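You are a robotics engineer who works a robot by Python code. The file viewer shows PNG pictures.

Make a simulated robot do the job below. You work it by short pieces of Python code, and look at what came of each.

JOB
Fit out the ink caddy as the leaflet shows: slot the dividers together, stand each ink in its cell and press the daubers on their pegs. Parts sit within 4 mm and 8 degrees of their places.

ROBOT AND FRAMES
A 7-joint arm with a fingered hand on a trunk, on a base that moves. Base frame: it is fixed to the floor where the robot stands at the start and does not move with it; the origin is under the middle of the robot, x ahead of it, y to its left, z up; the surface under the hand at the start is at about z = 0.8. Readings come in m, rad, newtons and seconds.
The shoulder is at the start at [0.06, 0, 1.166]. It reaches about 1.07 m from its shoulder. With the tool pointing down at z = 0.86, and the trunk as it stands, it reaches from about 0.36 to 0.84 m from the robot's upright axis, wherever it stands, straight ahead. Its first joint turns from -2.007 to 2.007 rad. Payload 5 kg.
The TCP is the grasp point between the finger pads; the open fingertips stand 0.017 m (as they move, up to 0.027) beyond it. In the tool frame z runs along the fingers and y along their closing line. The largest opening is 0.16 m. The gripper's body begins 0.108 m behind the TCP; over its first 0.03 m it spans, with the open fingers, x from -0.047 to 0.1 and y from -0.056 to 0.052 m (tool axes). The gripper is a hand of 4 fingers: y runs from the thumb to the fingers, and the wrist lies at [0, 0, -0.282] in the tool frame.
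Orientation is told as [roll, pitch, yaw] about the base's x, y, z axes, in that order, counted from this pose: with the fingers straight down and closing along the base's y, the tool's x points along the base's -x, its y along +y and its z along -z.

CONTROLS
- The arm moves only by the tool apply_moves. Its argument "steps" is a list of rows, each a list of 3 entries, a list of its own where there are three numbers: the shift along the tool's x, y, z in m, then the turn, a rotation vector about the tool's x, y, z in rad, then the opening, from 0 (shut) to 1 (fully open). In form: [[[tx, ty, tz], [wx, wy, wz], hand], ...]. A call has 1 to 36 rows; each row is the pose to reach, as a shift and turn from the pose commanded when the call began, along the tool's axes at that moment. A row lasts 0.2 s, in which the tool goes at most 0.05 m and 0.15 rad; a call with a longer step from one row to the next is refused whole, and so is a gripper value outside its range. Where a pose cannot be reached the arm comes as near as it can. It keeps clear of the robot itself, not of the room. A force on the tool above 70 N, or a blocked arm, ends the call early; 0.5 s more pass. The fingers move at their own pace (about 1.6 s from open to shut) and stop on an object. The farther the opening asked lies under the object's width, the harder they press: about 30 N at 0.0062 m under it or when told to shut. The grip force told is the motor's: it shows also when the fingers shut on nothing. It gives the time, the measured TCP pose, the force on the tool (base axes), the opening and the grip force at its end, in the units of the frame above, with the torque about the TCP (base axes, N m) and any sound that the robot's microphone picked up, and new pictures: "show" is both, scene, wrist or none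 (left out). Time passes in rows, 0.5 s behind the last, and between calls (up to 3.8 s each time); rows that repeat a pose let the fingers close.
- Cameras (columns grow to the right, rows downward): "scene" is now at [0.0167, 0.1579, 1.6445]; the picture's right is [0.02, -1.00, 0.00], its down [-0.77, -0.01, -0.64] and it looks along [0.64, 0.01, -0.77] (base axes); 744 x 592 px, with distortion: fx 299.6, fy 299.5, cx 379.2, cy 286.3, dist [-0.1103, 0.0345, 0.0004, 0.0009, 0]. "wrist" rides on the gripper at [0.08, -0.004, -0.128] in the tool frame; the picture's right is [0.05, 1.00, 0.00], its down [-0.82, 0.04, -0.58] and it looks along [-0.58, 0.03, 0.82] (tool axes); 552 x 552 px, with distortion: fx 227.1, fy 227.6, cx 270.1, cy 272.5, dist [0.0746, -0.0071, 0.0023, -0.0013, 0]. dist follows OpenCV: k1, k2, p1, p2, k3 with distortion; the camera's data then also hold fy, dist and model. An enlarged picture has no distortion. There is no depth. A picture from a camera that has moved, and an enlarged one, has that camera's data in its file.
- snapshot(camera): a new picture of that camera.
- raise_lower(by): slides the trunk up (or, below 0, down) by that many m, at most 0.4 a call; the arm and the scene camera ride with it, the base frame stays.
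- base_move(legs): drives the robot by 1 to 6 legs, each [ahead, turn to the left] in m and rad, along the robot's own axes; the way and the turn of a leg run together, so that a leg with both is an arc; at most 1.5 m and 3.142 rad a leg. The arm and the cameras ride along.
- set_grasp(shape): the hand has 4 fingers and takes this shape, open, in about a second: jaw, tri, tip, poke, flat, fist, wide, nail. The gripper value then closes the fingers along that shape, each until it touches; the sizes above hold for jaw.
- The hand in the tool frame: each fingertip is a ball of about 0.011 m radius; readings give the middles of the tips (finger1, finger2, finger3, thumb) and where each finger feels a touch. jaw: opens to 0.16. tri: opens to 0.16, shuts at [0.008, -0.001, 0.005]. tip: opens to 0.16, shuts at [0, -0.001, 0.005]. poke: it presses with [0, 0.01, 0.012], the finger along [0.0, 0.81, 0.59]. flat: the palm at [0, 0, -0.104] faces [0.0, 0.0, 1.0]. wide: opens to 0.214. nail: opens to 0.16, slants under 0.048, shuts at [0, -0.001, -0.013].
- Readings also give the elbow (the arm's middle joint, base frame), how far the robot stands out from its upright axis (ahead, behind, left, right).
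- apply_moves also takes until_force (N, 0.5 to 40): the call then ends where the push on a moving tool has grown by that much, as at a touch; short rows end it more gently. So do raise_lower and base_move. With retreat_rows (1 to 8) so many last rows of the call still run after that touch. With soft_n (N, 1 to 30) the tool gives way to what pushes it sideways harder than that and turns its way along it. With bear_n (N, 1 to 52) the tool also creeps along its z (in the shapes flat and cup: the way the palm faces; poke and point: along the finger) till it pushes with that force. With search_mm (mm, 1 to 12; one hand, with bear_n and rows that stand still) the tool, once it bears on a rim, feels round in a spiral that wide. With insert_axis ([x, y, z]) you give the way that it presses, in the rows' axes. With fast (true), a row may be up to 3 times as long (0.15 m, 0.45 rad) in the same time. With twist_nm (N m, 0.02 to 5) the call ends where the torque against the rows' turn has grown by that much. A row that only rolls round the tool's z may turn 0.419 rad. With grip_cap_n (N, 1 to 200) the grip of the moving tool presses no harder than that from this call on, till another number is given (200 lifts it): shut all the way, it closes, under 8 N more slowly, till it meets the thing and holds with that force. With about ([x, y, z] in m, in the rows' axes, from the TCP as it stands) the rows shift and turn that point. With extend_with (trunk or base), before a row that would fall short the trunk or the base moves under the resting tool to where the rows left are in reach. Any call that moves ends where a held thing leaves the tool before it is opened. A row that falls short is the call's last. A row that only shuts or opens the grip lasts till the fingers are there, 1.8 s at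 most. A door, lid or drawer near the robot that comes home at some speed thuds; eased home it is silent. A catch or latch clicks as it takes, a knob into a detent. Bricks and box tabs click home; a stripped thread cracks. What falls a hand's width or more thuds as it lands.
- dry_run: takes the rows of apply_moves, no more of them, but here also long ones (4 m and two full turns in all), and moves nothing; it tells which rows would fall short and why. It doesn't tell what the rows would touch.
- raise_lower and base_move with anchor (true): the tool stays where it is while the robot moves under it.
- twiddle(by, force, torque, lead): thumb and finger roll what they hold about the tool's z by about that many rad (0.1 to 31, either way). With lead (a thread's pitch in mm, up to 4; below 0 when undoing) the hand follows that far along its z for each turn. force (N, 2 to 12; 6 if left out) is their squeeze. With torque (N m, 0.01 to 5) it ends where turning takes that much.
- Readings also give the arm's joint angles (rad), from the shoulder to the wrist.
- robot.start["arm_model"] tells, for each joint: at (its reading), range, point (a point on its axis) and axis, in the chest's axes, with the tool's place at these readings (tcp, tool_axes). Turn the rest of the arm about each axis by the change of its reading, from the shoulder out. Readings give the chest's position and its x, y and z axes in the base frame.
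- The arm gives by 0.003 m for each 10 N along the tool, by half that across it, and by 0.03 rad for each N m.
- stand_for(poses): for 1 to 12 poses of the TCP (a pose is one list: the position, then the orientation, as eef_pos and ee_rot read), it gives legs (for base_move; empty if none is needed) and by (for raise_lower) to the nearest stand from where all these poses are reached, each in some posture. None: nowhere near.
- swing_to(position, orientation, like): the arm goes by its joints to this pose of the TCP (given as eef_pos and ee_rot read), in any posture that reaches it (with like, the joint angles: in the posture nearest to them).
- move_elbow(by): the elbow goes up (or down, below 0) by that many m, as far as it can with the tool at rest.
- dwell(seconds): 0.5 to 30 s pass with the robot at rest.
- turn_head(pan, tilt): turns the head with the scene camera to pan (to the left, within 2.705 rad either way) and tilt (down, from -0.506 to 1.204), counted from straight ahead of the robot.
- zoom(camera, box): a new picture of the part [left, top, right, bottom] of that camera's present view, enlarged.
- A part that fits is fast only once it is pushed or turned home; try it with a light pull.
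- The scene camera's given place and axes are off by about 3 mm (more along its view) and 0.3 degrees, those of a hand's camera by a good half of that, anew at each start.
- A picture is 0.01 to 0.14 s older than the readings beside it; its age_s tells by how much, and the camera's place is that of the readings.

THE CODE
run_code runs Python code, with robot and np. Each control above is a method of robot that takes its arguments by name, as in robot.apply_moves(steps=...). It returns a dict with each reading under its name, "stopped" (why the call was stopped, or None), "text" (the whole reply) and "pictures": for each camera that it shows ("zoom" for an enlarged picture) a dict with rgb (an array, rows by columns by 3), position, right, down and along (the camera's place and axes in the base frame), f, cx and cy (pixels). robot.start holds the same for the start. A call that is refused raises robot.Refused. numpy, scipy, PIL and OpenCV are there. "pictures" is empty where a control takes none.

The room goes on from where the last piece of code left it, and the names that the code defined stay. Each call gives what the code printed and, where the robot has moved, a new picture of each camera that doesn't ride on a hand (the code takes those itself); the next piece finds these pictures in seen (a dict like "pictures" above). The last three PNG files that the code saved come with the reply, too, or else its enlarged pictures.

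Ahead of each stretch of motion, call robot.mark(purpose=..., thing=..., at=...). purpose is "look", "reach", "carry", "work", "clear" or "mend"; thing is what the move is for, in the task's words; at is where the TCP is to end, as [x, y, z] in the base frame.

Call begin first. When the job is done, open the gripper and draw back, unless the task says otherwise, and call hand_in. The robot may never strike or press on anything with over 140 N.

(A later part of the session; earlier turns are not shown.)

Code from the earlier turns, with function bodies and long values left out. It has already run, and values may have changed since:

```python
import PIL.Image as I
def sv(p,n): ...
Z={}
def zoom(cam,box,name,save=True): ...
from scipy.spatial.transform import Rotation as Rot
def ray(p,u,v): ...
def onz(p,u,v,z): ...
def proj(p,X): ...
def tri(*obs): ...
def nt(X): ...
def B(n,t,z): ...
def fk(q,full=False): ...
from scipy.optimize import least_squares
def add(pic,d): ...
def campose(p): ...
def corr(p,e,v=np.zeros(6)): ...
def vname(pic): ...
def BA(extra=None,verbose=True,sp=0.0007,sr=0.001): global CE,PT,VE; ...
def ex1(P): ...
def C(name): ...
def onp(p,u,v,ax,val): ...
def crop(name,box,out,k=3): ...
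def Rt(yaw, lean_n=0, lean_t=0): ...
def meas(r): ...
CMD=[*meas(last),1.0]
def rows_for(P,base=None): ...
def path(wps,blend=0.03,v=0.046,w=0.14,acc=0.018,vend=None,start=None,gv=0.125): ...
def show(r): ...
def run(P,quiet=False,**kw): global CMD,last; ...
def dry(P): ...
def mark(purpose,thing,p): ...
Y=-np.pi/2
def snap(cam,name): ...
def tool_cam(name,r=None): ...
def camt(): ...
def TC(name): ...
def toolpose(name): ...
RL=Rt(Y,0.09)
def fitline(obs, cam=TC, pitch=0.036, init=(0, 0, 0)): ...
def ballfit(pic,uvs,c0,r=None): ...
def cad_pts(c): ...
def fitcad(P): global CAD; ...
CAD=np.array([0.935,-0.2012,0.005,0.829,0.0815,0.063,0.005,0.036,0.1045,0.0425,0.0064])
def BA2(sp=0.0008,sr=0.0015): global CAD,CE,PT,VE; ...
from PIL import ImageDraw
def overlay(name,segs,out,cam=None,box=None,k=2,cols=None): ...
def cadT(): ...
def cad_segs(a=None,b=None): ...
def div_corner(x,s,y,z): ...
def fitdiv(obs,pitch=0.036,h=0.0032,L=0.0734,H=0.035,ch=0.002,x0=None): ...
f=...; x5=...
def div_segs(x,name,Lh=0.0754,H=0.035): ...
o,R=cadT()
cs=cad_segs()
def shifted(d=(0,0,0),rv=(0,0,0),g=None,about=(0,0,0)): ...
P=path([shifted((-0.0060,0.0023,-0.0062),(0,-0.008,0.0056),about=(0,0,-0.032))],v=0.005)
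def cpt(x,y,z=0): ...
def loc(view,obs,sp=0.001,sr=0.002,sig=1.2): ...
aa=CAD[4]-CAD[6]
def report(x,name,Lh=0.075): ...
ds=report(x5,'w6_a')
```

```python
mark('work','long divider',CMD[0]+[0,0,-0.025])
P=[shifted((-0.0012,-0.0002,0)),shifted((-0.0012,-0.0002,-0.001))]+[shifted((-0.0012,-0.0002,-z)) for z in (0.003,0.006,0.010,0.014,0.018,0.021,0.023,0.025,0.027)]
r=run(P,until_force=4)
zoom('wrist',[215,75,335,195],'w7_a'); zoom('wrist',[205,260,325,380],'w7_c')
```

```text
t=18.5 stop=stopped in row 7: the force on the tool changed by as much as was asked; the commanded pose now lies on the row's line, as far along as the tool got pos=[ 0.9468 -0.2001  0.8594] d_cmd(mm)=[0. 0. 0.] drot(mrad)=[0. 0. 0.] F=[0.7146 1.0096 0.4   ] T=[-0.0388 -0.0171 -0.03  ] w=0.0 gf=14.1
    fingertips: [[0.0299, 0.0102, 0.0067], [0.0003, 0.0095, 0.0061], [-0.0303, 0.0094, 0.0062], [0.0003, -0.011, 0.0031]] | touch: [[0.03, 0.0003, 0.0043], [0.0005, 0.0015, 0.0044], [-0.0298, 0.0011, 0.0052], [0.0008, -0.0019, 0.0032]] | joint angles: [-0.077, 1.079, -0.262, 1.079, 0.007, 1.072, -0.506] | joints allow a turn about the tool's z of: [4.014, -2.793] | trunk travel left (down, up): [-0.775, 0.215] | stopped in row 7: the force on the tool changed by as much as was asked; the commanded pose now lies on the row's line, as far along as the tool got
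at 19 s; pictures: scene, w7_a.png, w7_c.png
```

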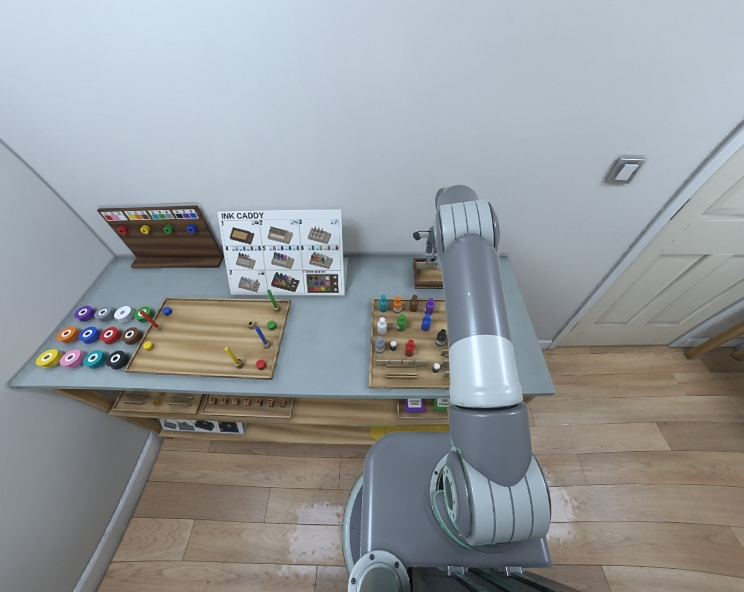

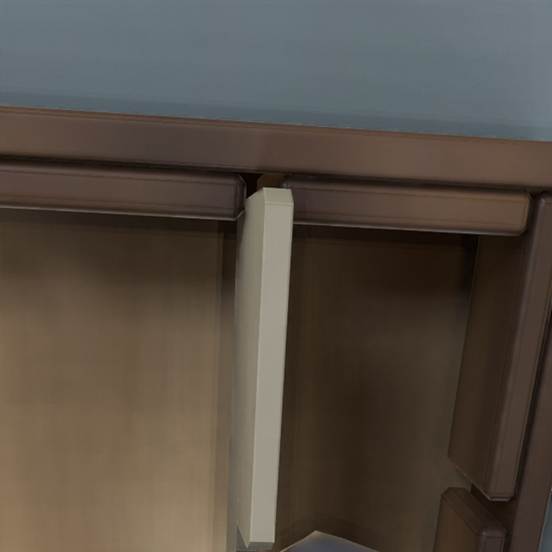

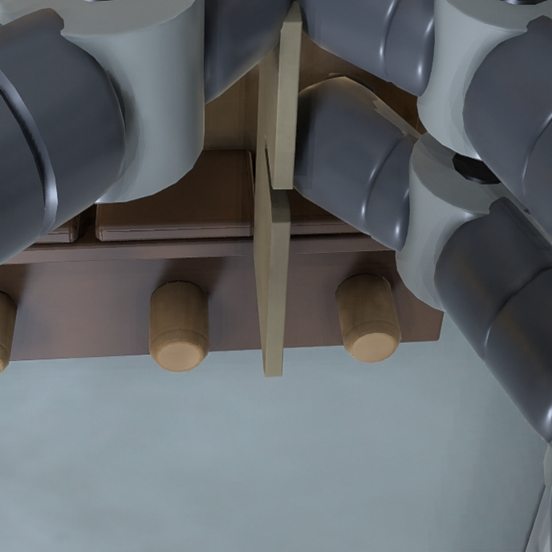

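```python
zoom('wrist',[95,60,215,180],'w7_d'); zoom('wrist',[235,270,327,362],'w7_e'); zoom('scene',[405,232,475,288],'s7_c')
```

```text
at 19 s; pictures: w7_d.png, w7_e.png, s7_c.png
```

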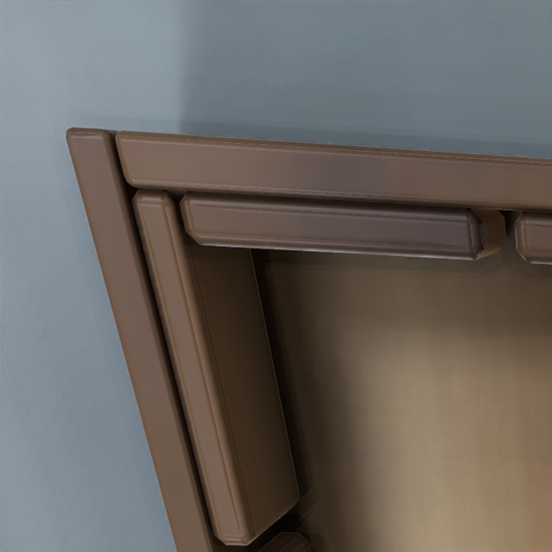

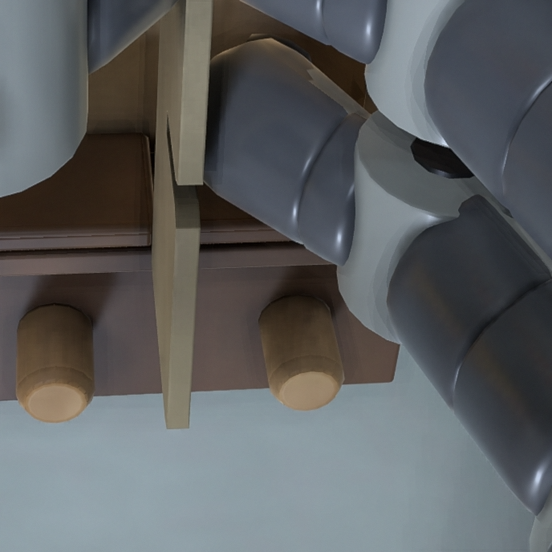

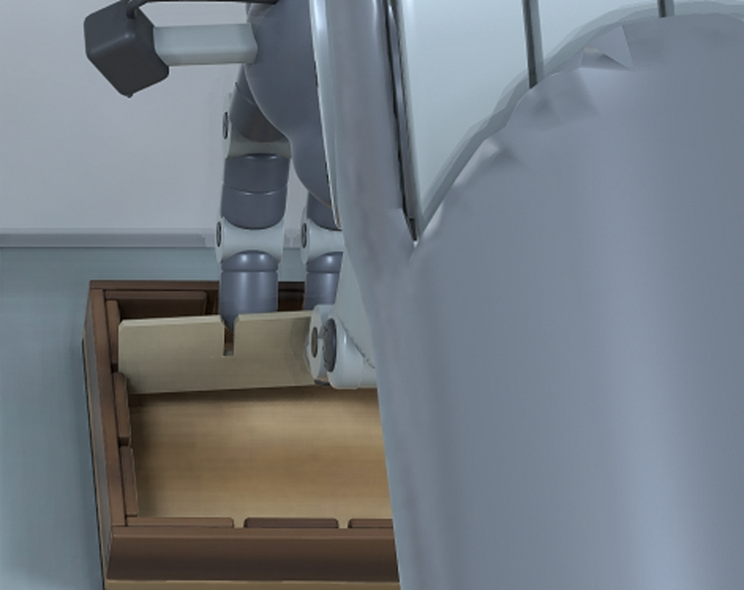

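```python
loc('w7',[('w7_d','cFL',65,127),('w7_d','gLF',496,209),('w7_c','pM',179,356),('w7_c','pB',372,348),('w7_e','pM',54,402),('w7_e','pB',308,390),('w7_a',cpt(0.0179-0.002,aa),246,173)])
x7,f=fitdiv([('w7_a',0,279,206),('w7_a',1,262,541),('w7_c',5,283,189),('w7_c',6,281,222),('w7_c',7,273,376),('w7_e',5,189,184),('w7_e',6,187,228),('w7_e',7,178,428),('w7_c',4,290,27),('w7_e',(-0.075,-0.0015,0.035),153,262)],L=0.0735,x0=x5)
print(x7,f)
ds=report(x7,'w7_a')
for nm,out in (('w7_a','a.png'),('w7_e','b.png'),('s7_c','c.png')): overlay(nm,cs+ds,out,cols=[(0,255,0)]*len(cs)+[(255,0,0)]*2)
```

```text
view corr [-0.2679  1.7716  0.1834  2.0227  0.9072  1.1875] res [-0.3197 -0.6744 -0.2698  0.7176 -0.3758  0.0742  1.0841 -1.193   0.4568  0.2071 -0.3491  0.1408  0.1566  0.1356]
[ 0.0016 -0.0005 -0.0032  0.0813 -0.0803  0.0009] [-0.0608 -1.3826 -0.5914  3.5678 -0.5572  0.828  -0.2167  0.0082 -0.1131 -0.8655  0.6325  1.7483  0.4718 -0.3519 -0.8096 -0.9756  1.062  -4.3141  0.0685
  1.4502]
[[ 17.2215  74.4443  22.5911]
 [ 17.9664  71.5709 -12.2828]
 [ 17.2653 -77.9221   0.0197]
 [ 16.5204 -75.0487  34.8936]]
at 19 s; pictures: a.png, b.png, c.png
```

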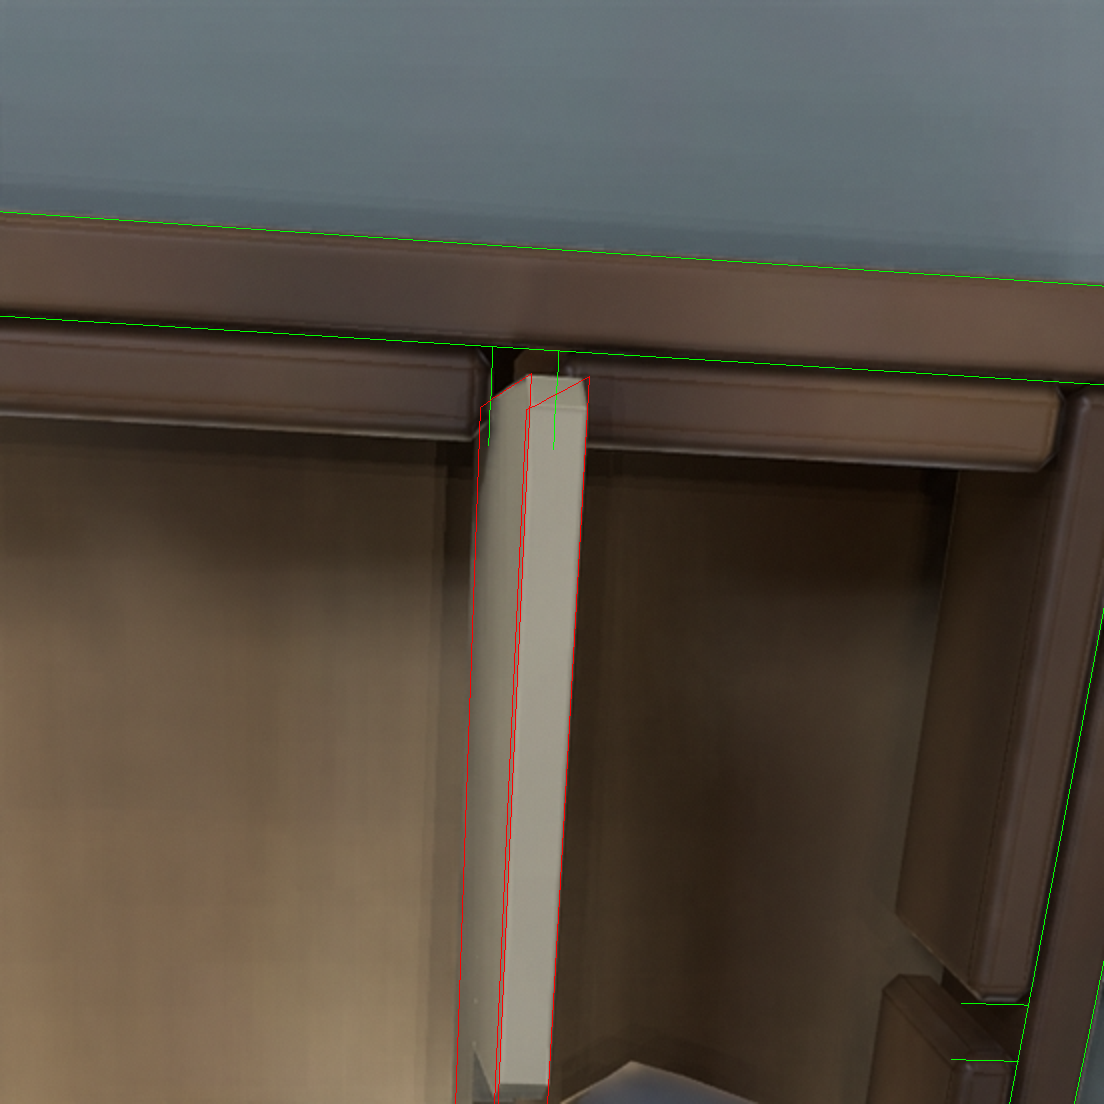

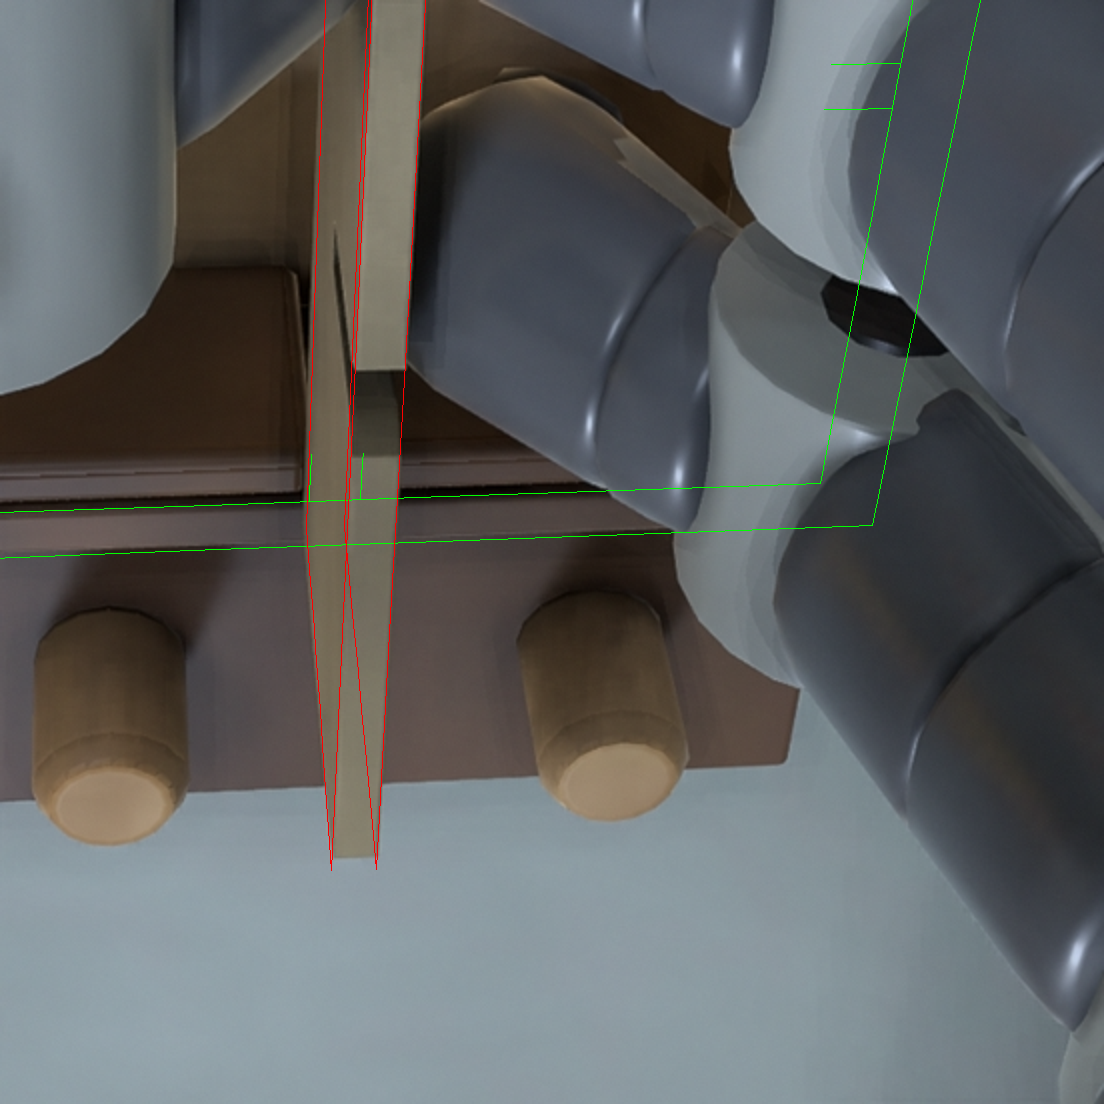

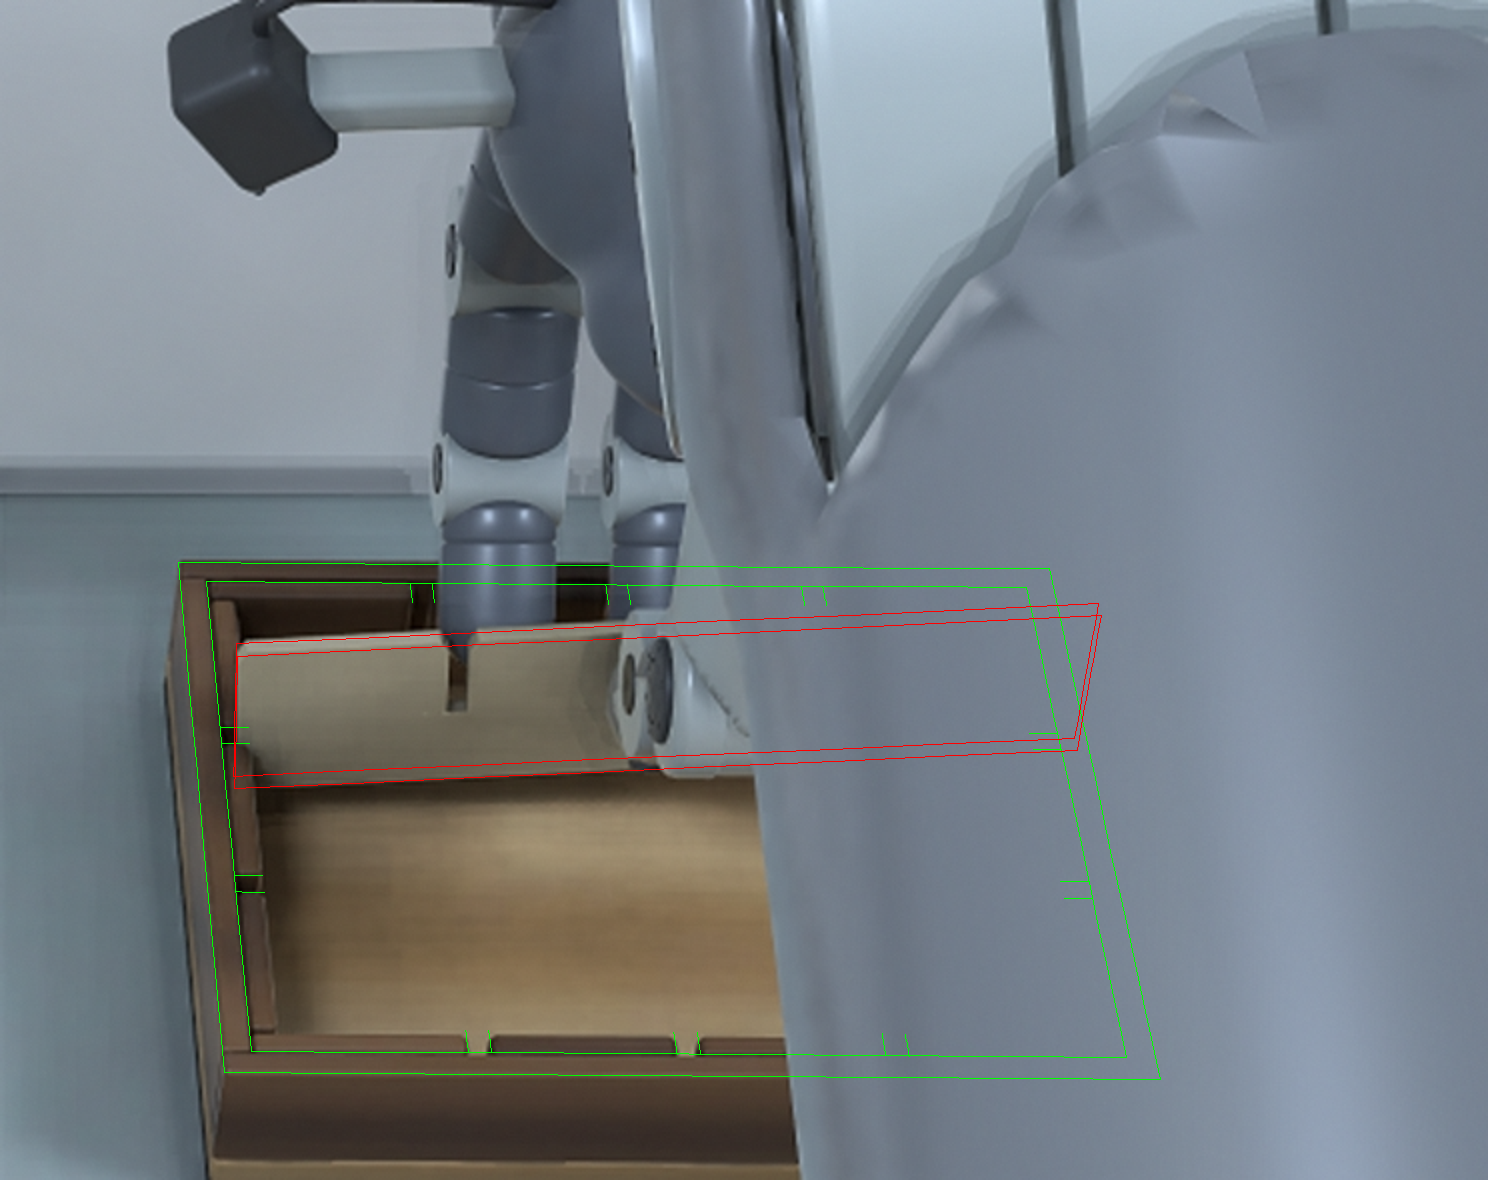

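```python
mark('mend','long divider',CMD[0]+[0,0.003,0.004])
tp,_=toolpose('w7_a'); ab=cpt(0.0173,-0.0779,0)-tp
P=[shifted((0.0003*u,0.003*w,0.0007*u),(0.055*u,0,0),about=ab) for u,w in ((0.25,0),(0.6,0.15),(0.9,0.5),(1,0.85),(1,1))]
r=run(P,until_force=3)
zoom('wrist',[215,75,335,195],'w8_a'); zoom('wrist',[95,60,215,180],'w8_d'); zoom('wrist',[235,265,327,357],'w8_e')
```

```text
t=19.7 stop=None pos=[ 0.9466 -0.1975  0.8643] d_cmd(mm)=[-0.4913  1.0681  0.0614] drot(mrad)=[-3.9919 -1.7508 -1.0972] F=[ 0.3003 -0.3314 -0.3   ] T=[-0.0316  0.0016 -0.06  ] w=0.0 gf=14.0
    fingertips: [[0.0299, 0.0102, 0.0067], [0.0003, 0.0095, 0.0061], [-0.0303, 0.0094, 0.0062], [0.0003, -0.011, 0.0031]] | touch: [[0.0304, 0.001, 0.005], [0.0001, 0.0005, 0.0048], [-0.03, 0.0007, 0.005], [0.0002, -0.0013, 0.0043]] | joint angles: [-0.042, 1.07, -0.229, 1.079, 0.03, 1.086, -0.543] | joints allow a turn about the tool's z of: [4.014, -2.793] | trunk travel left (down, up): [-0.775, 0.215]
at 20 s; pictures: scene, w8_a.png, w8_d.png, w8_e.png
```

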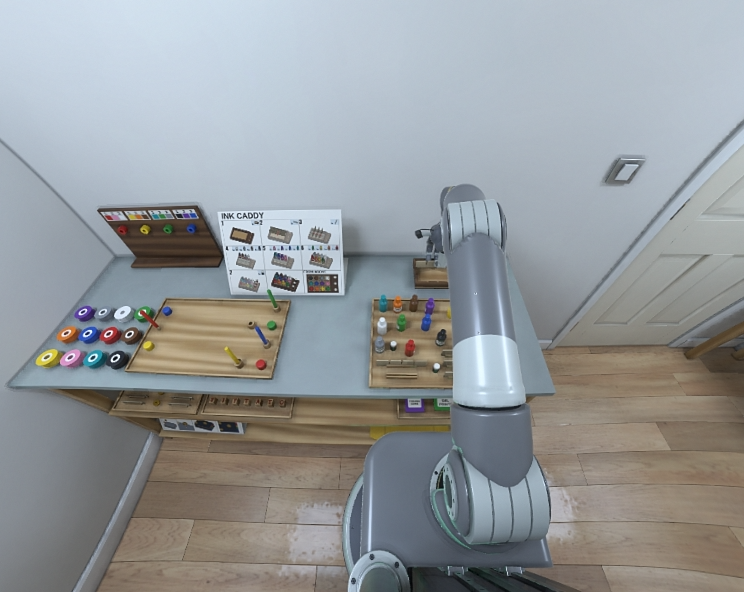

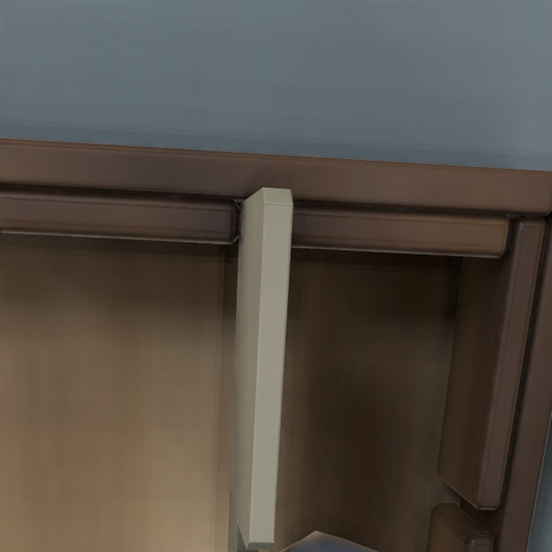

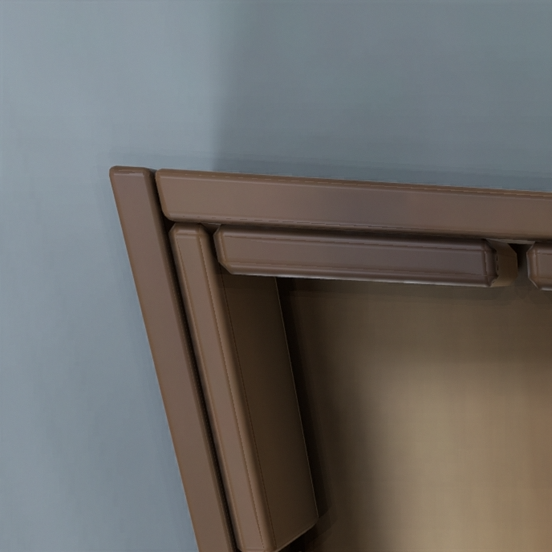

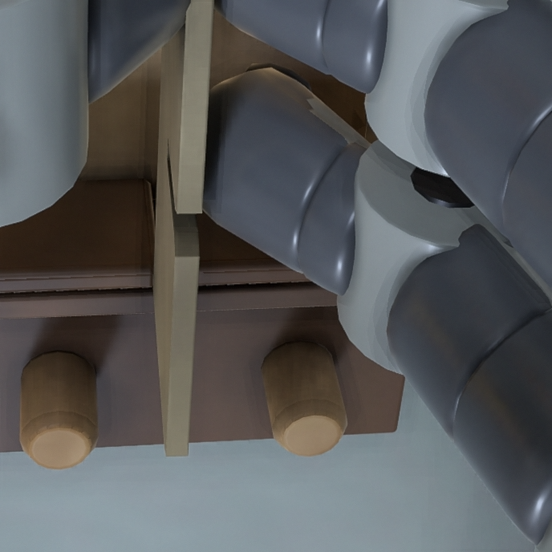

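```python
loc('w8',[('w8_d','cFL',109,166),('w8_d','gLF',513,243),('w8_e','pM',58,449),('w8_e','pB',313,435),('w8_a',cpt(0.0179-0.002,aa),241,198)])
report(x7,'w8_a')
tp,_=toolpose('w8_a'); ab=cpt(0.0179,0.075,-0.004)-tp
mark('work','long divider',CMD[0]+[0,0,-0.021])
P=[shifted((0,0.0002,-z),(0.03*u,0,0),about=ab) for u,z in ((0.3,0),(0.65,0),(1,0.0005),(1,0.002),(1,0.004))]
r=run(P,until_force=3)
zoom('wrist',[215,75,335,195],'w9_a'); zoom('wrist',[235,265,327,357],'w9_e')
```

```text
view corr [-1.6522  0.6431  0.0109  0.9081  0.6764  1.1729] res [ 0.7307  0.0122 -2.8506 -2.3093  1.7354 -0.5412 -0.6498  0.4384  1.0549  2.4349]
[[ 16.7916  75.8798  30.6116]
 [ 17.5746  74.8302  -4.3639]
 [ 16.5245 -75.0993   0.1117]
 [ 15.7415 -74.0497  35.0872]]
t=21.1 stop=None pos=[ 0.946  -0.198   0.8576] d_cmd(mm)=[-1.1179  1.3374 -0.3578] drot(mrad)=[ 1.0182 -3.5737 -0.3201] F=[ 0.8023 -2.3508  1.6   ] T=[ 0.0057 -0.0129  0.04  ] w=0.0 gf=14.2
    fingertips: [[0.0304, 0.0091, 0.0063], [0.0003, 0.0095, 0.0061], [-0.0307, 0.0091, 0.0063], [0.0003, -0.011, 0.0031]] | touch: [[0.0298, 0.0012, 0.005], [-0.0005, 0.0015, 0.0059], [-0.03, 0.0008, 0.0053], [0.0002, -0.0023, 0.0041]] | joint angles: [-0.014, 1.079, -0.204, 1.072, 0.051, 1.087, -0.567] | joints allow a turn about the tool's z of: [4.014, -2.793] | trunk travel left (down, up): [-0.775, 0.215]
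at 21 s; pictures: scene, w9_a.png, w9_e.png
```

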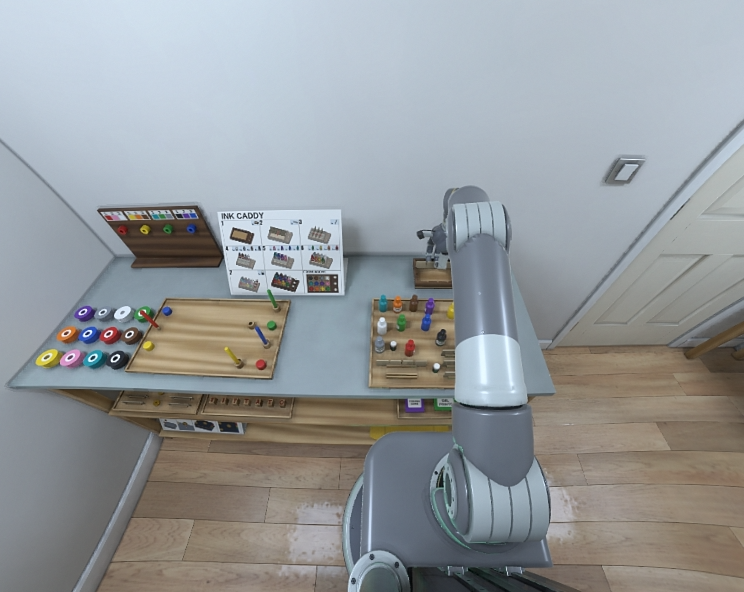

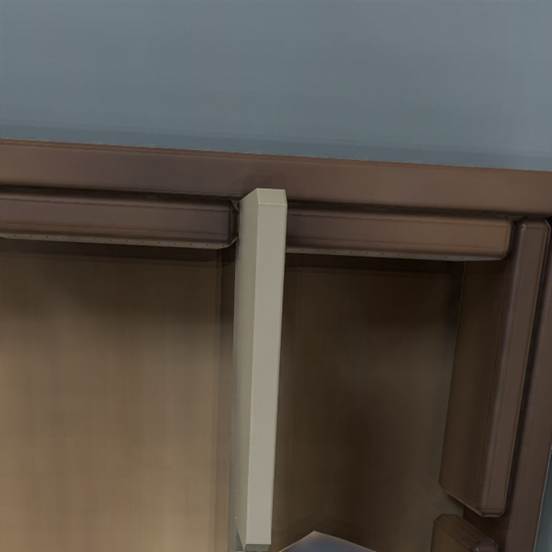

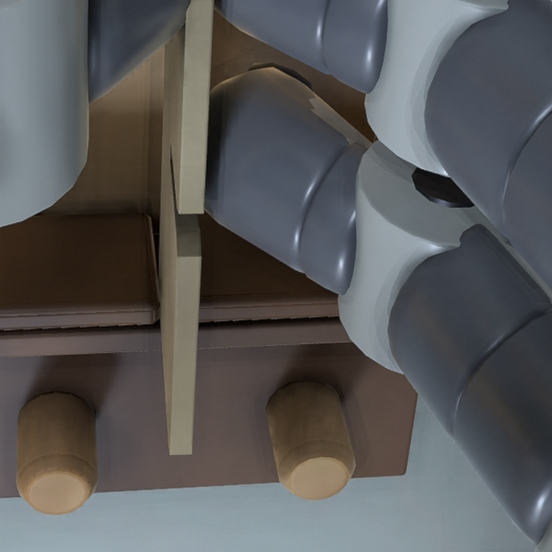

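```python
P=[shifted((0.0002,-0.0006,-z)) for z in (0.002,0.006,0.010,0.013,0.015,0.0165,0.018,0.0195)]
r=run(P,until_force=5)
zoom('wrist',[215,75,335,195],'w10_a'); zoom('wrist',[215,265,335,385],'w10_e');zoom('scene',[405,232,475,288],'s10_c')
```

```text
t=23.4 stop=stopped in row 8: the force on the tool changed by as much as was asked; the commanded pose now lies on the row's line, as far along as the tool got pos=[ 0.9476 -0.1989  0.842 ] d_cmd(mm)=[0. 0. 0.] drot(mrad)=[0. 0. 0.] F=[-0.4816 -0.1346  0.3   ] T=[-0.0538 -0.0005  0.02  ] w=0.0 gf=13.7
    fingertips: [[0.0304, 0.0091, 0.0063], [0.0003, 0.0095, 0.0061], [-0.0307, 0.0091, 0.0063], [0.0003, -0.011, 0.0031]] | touch: [[0.0309, 0.001, 0.0051], [0.0001, 0.0005, 0.0042], [-0.0301, 0.0014, 0.0052], [0.0006, -0.0018, 0.0051]] | joint angles: [-0.01, 1.11, -0.199, 1.056, 0.056, 1.07, -0.564] | joints allow a turn about the tool's z of: [4.014, -2.793] | trunk travel left (down, up): [-0.775, 0.215] | stopped in row 8: the force on the tool changed by as much as was asked; the commanded pose now lies on the row's line, as far along as the tool got
at 23 s; pictures: scene, w10_a.png, w10_e.png, s10_c.png
```

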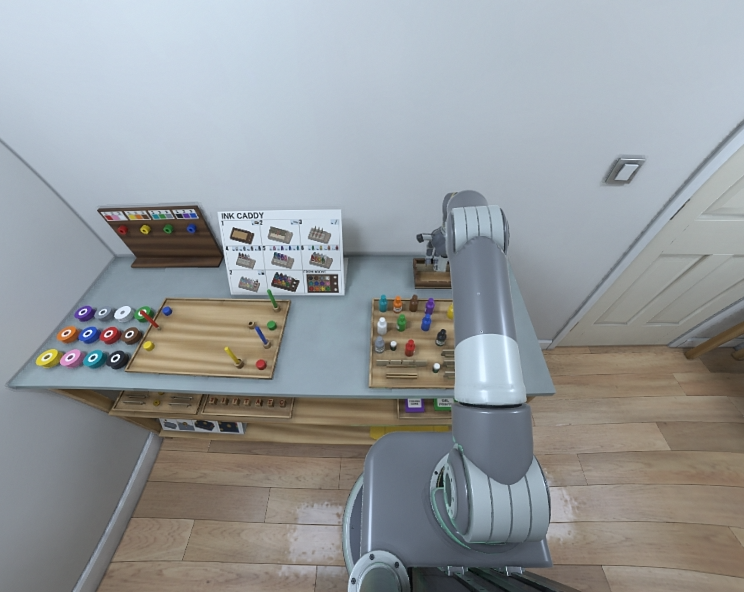

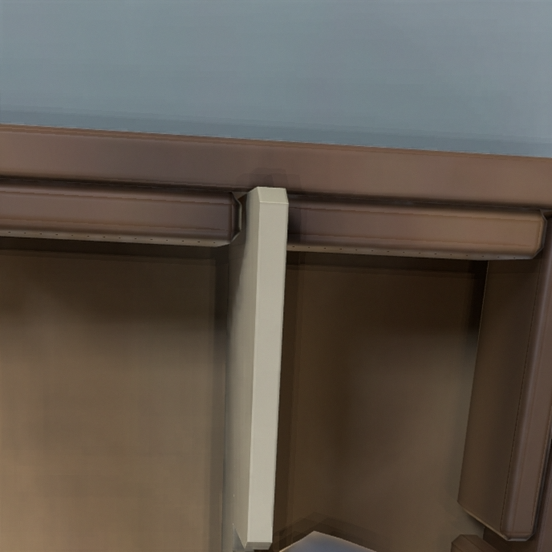

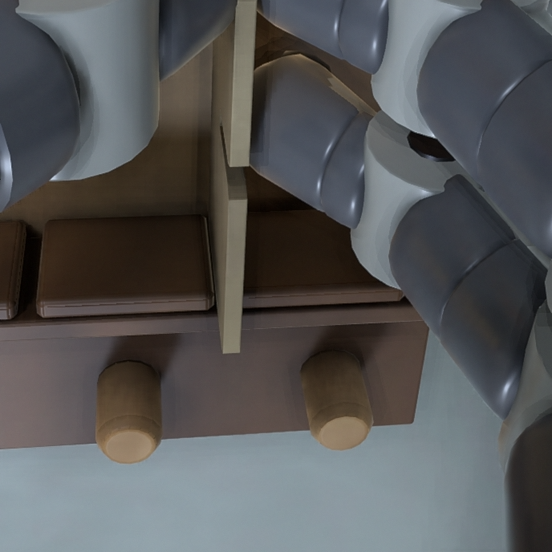

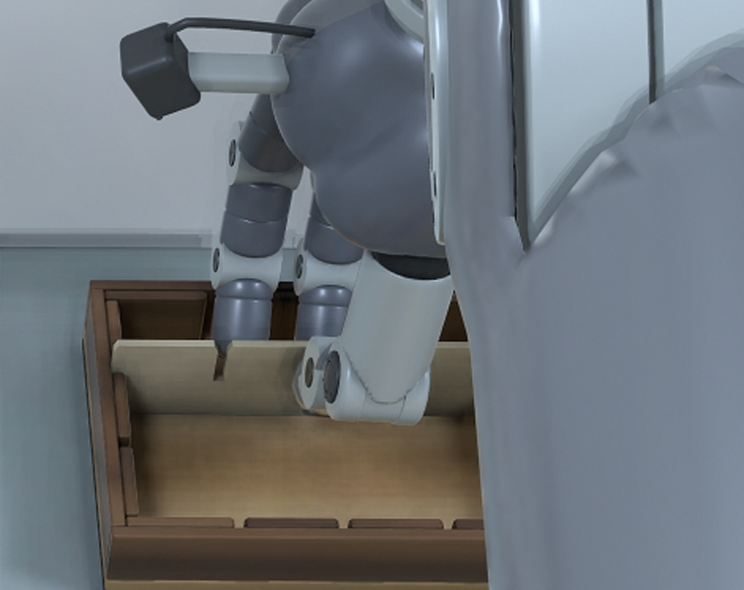

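```python
CADZ=CAD[3]
L2=(PT['L2l']+PT['L2r'])/2; print(L2)
Rp=Rt(np.pi/2,-0.09)
def dryp(lst): dry([(np.array(p,float),R,0.08) for p,R in lst])
print('ccw'); dryp([(CMD[0]+[0,0,0.07],CMD[1]),((0.75,-0.13,0.95),Rt(0)),((0.561,-0.052,0.93),Rp),((0.561,-0.052,0.841),Rp),((0.561,-0.052,0.94),Rp),((0.91,-0.19,0.94),Rp),((0.91,-0.19,0.842),Rp)])
print('cw'); dryp([(CMD[0]+[0,0,0.07],CMD[1]),((0.75,-0.13,0.95),Rt(np.pi)),((0.561,-0.052,0.93),Rp),((0.561,-0.052,0.841),Rp),((0.561,-0.052,0.94),Rp),((0.91,-0.19,0.94),Rp),((0.91,-0.19,0.842),Rp)])
q=TC('w4_b')
for h in (0.010,0.011,0.012,0.013,0.014):
    print(h,'thumb',onp(q,51,319,0,h),onp(q,156,322,0,h),onp(q,55,541,0,-h),'f2',onp(q,473,327,0,h),onp(q,391,330,0,h))
```

```text
[ 0.5607 -0.0583  0.8434]
ccw
would fall short: row 6, 7 (row 6: joint 7 at its end (1 is at the shoulder); short by 0.101 m and 0.0 rad; another posture of the arm reaches the last pose; with extend_with the robot looks for a place from which the rows are in reach)
fingertips at the last pose, as now bent (base frame): [[0.918, 0.121, 0.837], [0.907, 0.149, 0.837], [0.896, 0.177, 0.837], [0.926, 0.157, 0.838]]
cw
would fall short: row 6, 7 (row 6: joint 7 at its end (1 is at the shoulder); short by 0.1 m and 0.0 rad; another posture of the arm reaches the last pose; with extend_with the robot looks for a place from which the rows are in reach)
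fingertips at the last pose, as now bent (base frame): [[0.918, 0.121, 0.837], [0.907, 0.149, 0.837], [0.896, 0.177, 0.837], [0.926, 0.157, 0.838]]
0.01 thumb [ 0.01   -0.0257 -0.013 ] [ 0.01   -0.0124 -0.0126] [-0.01   -0.0233 -0.0324] f2 [ 0.01    0.0287 -0.0103] [ 0.01    0.0177 -0.012 ]
0.011 thumb [ 0.011  -0.0254 -0.0147] [ 0.011  -0.0123 -0.0143] [-0.011  -0.0236 -0.0313] f2 [ 0.011   0.0282 -0.012 ] [ 0.011   0.0174 -0.0137]
0.012 thumb [ 0.012  -0.0251 -0.0163] [ 0.012  -0.0122 -0.0159] [-0.012  -0.0238 -0.0302] f2 [ 0.012   0.0277 -0.0137] [ 0.012   0.0171 -0.0153]
0.013 thumb [ 0.013  -0.0247 -0.018 ] [ 0.013  -0.0121 -0.0176] [-0.013  -0.024  -0.0292] f2 [ 0.013   0.0273 -0.0154] [ 0.013   0.0168 -0.017 ]
0.014 thumb [ 0.014  -0.0244 -0.0197] [ 0.014  -0.0119 -0.0193] [-0.014  -0.0242 -0.0281] f2 [ 0.014   0.0268 -0.0171] [ 0.014   0.0165 -0.0187]
at 23 s; pictures: scene
```

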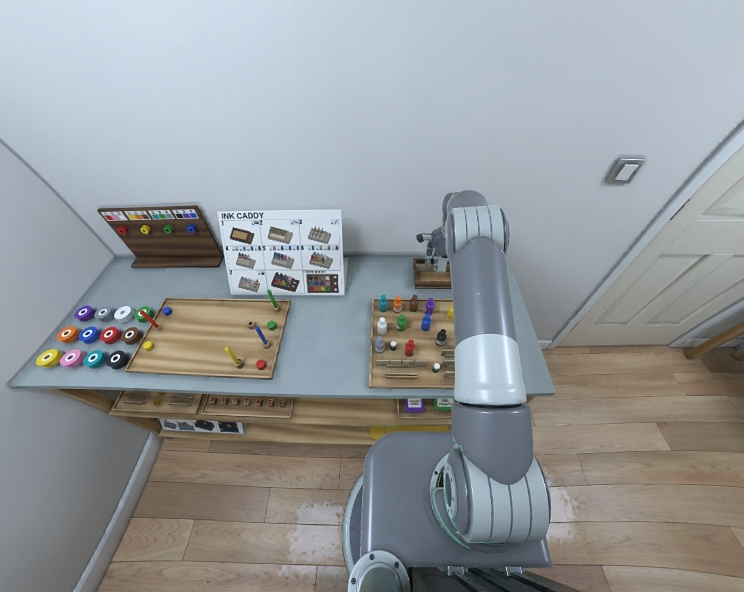

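```python
def seq(sgn,back=False):
    L=[(CMD[0]+[0,0,0.07],CMD[1])]
    for u in np.linspace(0,1,7)[1:]:
        L.append((np.array([0.947,-0.2,0.93])*(1-u)+np.array([0.561,-0.052,0.93])*u,Rt(Y+sgn*np.pi*u,0.09-0.18*u)))
    L+=[((0.561,-0.052,0.841),Rp),((0.561,-0.052,0.94),Rp)]
    for u in np.linspace(0,1,7)[1:]:
        L.append((np.array([0.91,-0.19,0.94])*u+np.array([0.561,-0.052,0.94])*(1-u),Rt(Y+sgn*np.pi*(1-u),-0.09+0.18*u) if back else Rp))
    L+=[((0.91,-0.19,0.842),L[-1][1])]
    return L
for sgn,back in ((1,False),(-1,False),(1,True),(-1,True)):
    print(sgn,back); dryp(seq(sgn,back))
```

```text
1 False
would fall short: row 14, 15, 16 (row 14: joint 7 at its end (1 is at the shoulder); short by 0.029 m and 0.035 rad; another posture of the arm reaches the last pose; with extend_with the robot looks for a place from which the rows are in reach)
fingertips at the last pose, as now bent (base frame): [[0.918, 0.121, 0.837], [0.907, 0.149, 0.837], [0.896, 0.177, 0.837], [0.926, 0.157, 0.838]]
-1 False
would fall short: row 14, 15, 16 (row 14: joint 7 at its end (1 is at the shoulder); short by 0.032 m and 0.0 rad; another posture of the arm reaches the last pose; with extend_with the robot looks for a place from which the rows are in reach)
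fingertips at the last pose, as now bent (base frame): [[0.918, 0.121, 0.837], [0.907, 0.149, 0.837], [0.896, 0.177, 0.837], [0.926, 0.157, 0.838]]
1 True
every row is in reach
fingertips at the last pose, as now bent (base frame): [[0.914, 0.184, 0.837], [0.925, 0.156, 0.837], [0.937, 0.129, 0.837], [0.906, 0.149, 0.838]]
-1 True
every row is in reach
fingertips at the last pose, as now bent (base frame): [[0.914, 0.184, 0.837], [0.925, 0.156, 0.837], [0.937, 0.129, 0.837], [0.906, 0.149, 0.838]]
at 23 s; pictures: scene
```

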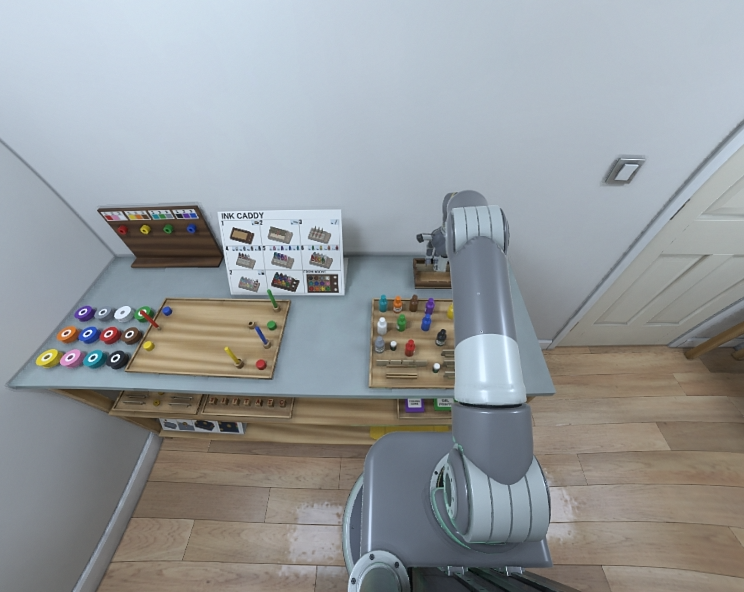

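```python
p0=CMD[0].copy(); Rn=CMD[1].copy()
h=np.array([0.5607,-0.052,0.872])
mark('clear','long divider',p0+[0,0,0.06])
P=[(p0,Rn,0.085)]
st=[p0,Rn,0.085]
P+=path([(p0+[0,0,0.02],Rn,0.085,0.02),(p0+[-0.005,0,0.075],RL,0.085),((0.76,-0.13,0.93),Rt(0),0.085),(h+[0,0,0.055],Rp,0.085),(h,Rp,0.085,0.025)],start=st,blend=0.025,w=0.145)
print(len(P))
run(P[:4],quiet=True) if False else None
mark('reach','long divider',h)
r=run(P)
snap('wrist','w11_full'); zoom('wrist',[215,95,335,215],'w11_a'); zoom('wrist',[205,205,345,345],'w11_b')
```

```text
29
t=30.5 stop=None pos=[ 0.5604 -0.0521  0.8716] d_cmd(mm)=[-0.2705 -0.1289 -0.4   ] drot(mrad)=[-2.0005  4.9998  0.1987] F=[ 0.0725  0.1864 -0.3   ] T=[ 0.0098 -0.0575  0.    ] w=0.0147 gf=0.1
    fingertips: [[0.0294, 0.0173, 0.0058], [0.0003, 0.0169, 0.0056], [-0.0295, 0.0176, 0.0061], [0.0005, -0.02, 0.004]] | joint angles: [0.148, 0.485, 0.463, 2.299, -0.534, 0.609, -2.686] | joints allow a turn about the tool's z of: [6.283, -0.698] | trunk travel left (down, up): [-0.775, 0.215]
at 30 s; pictures: scene, w11_full.png, w11_a.png, w11_b.png
```

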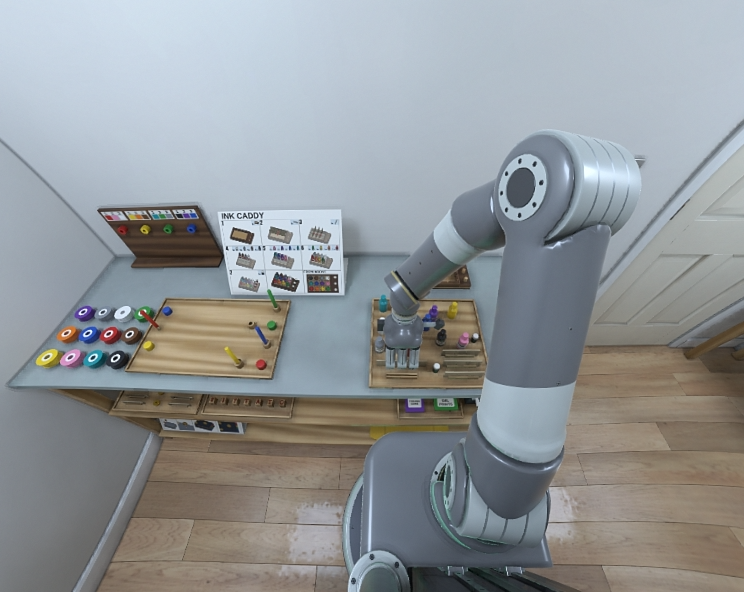

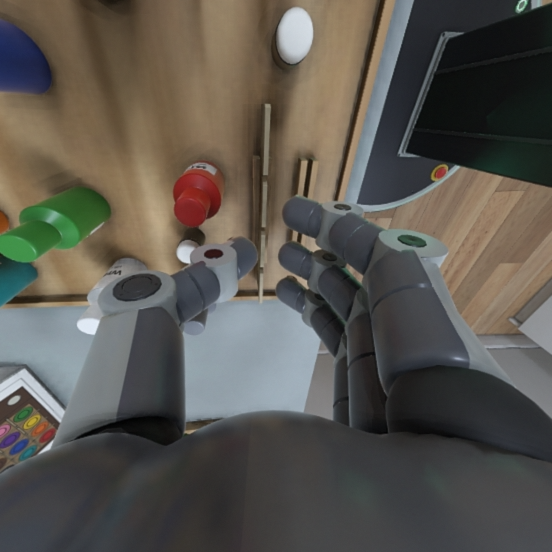

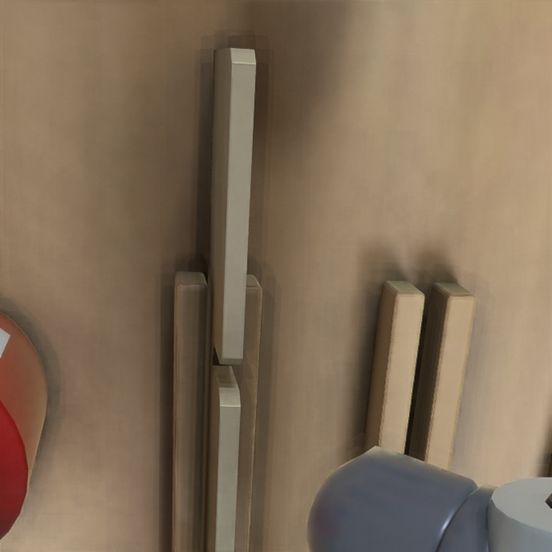

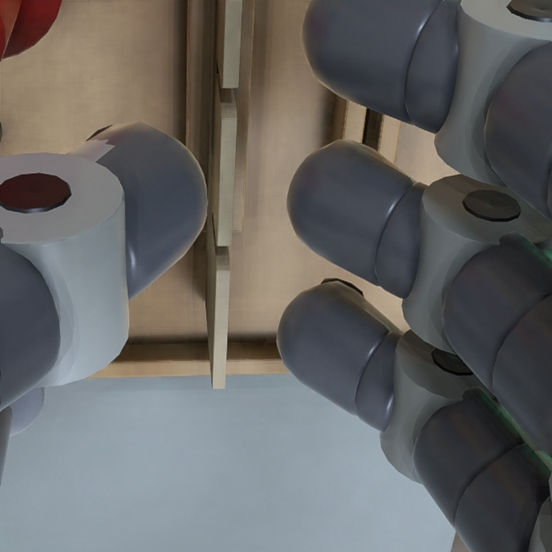

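```python
zoom('wrist',[150,150,250,270],'w11_c'); zoom('wrist',[0,170,130,340],'w11_d'); zoom('wrist',[245,0,345,100],'w11_e')
```

```text
at 30 s; pictures: w11_c.png, w11_d.png, w11_e.png
```

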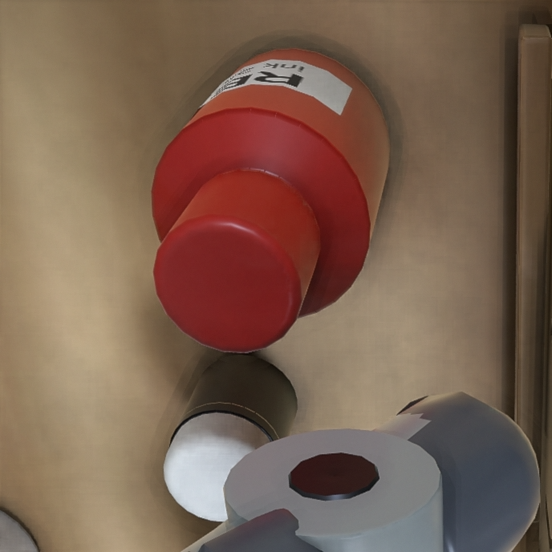

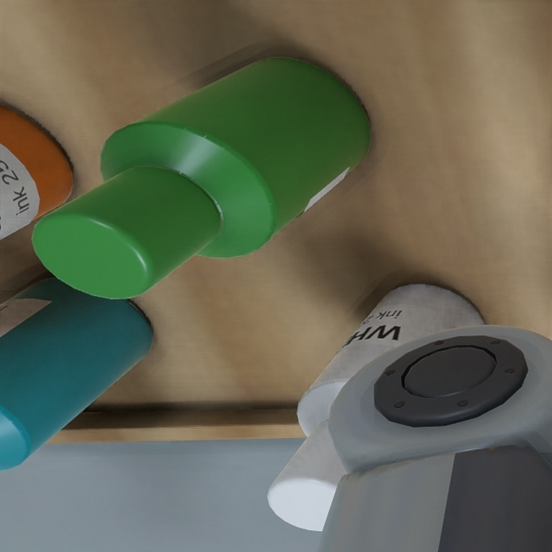

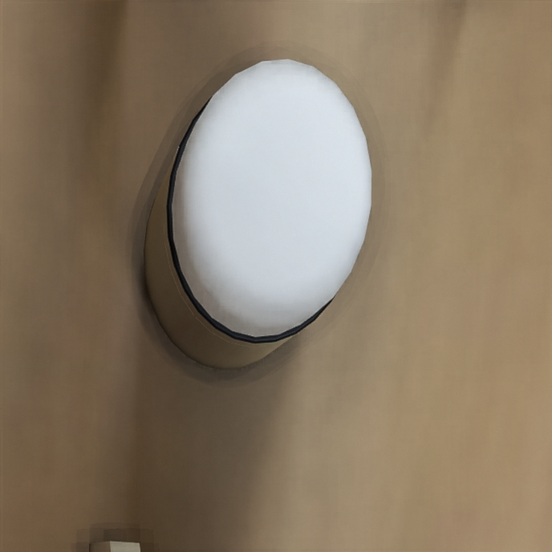

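```python
add('w11_a',dict(b7=(243.5,63),b6=(233,358),b5=(230,406)))
add('w11_b',dict(b1=(222,270),b0=(219,388)))
add('w11_c',dict(red=(225,287))); add('w11_d',dict(green=(90,259)))
add('w6_d',dict(cFL=(84,117),gLF=(489,194))); add('w6_c',dict(pM=(162,396),pB=(408,386)))
BA2()
for k in ('L2l','L2r','b0','b1','b5','b6','b7','red','green'): print(k,PT[k])
tp,tR=toolpose('w11_a'); print(tp,Rot.from_matrix(tR@CMD[1].T).as_rotvec())
x11,f=fitline([('w11_a',0,243.5,63),('w11_a',1,233,358),('w11_a',2,230,406),('w11_b',3,231,88),('w11_b',4,227,119),('w11_b',5,223,246),('w11_b',6,222,270),('w11_b',7,219,388)],init=(0,0,0.03)); print(x11,f, tp+tR@x11[:3])
print('red rel tool', PT['red']-tp)
```

```text
cost 43.89869863054467 n 427
{'s': array([-0.3227, -4.7601,  2.3693,  1.9118, -0.8972, -3.8318]), 'w': array([ 0.6577,  0.5255,  0.6412,  1.3716,  0.2326, -0.516 ])}
CAD [ 0.9285 -0.1969  0.008   0.8347  0.0801  0.0617  0.0049  0.0358  0.1036  0.042   0.0054]
s0 [ 0.406   0.0639 -0.1541 -0.3532  0.2492  0.7424]
s1 [-0.2712 -0.0776  0.2262  0.5907  0.0098 -0.396 ]
s5 [ 0.1657 -0.0982  0.0534 -0.306  -0.2866 -0.0289]
w0 [-0.0781  0.714   0.1537  0.034  -1.4361  1.6172]
w1 [-0.3317 -0.0795 -0.0235  0.4233  1.4588  0.0015]
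w11 [-1.0841 -0.2866  0.3544 -0.1337  0.0258 -0.1645]
w2 [ 0.5672  0.3593 -0.1038  0.2623 -0.2983  0.3803]
w3 [ 0.2698 -0.0935  0.1994 -0.1682 -0.1278 -0.0004]
w5 [ 0.8911 -0.5626 -0.613   0.0294 -0.2533 -0.7513]
w6 [-0.6097  0.0949 -0.1217  0.4696  0.6066  0.0259]
L2l [0.5611 0.015  0.8426]
L2r [ 0.5613 -0.1322  0.8426]
b0 [0.5611 0.0145 0.8427]
b1 [ 0.5615 -0.0197  0.8427]
b5 [ 0.5613 -0.0909  0.8426]
b6 [ 0.5611 -0.0974  0.8426]
b7 [ 0.5613 -0.1314  0.8426]
red [ 0.6042 -0.0841  0.8766]
green [ 0.6929 -0.0611  0.8767]
[ 0.5593 -0.0521  0.8726] [-0.0011  0.0053  0.0022]
[ 0.0059 -0.0049  0.0302  0.003  -0.0047  0.0032  0.0734] [ 0.3662 -0.0692 -1.1095  0.443  -0.0315 -0.128  -0.9608 -0.542   1.7696 -0.214   0.6167 -0.0611  0.6074  0.8455 -1.1275 -0.3157] [ 0.5613 -0.058   0.8421]
red rel tool [ 0.0449 -0.032   0.004 ]
at 30 s; pictures: none, as the robot has not moved
```

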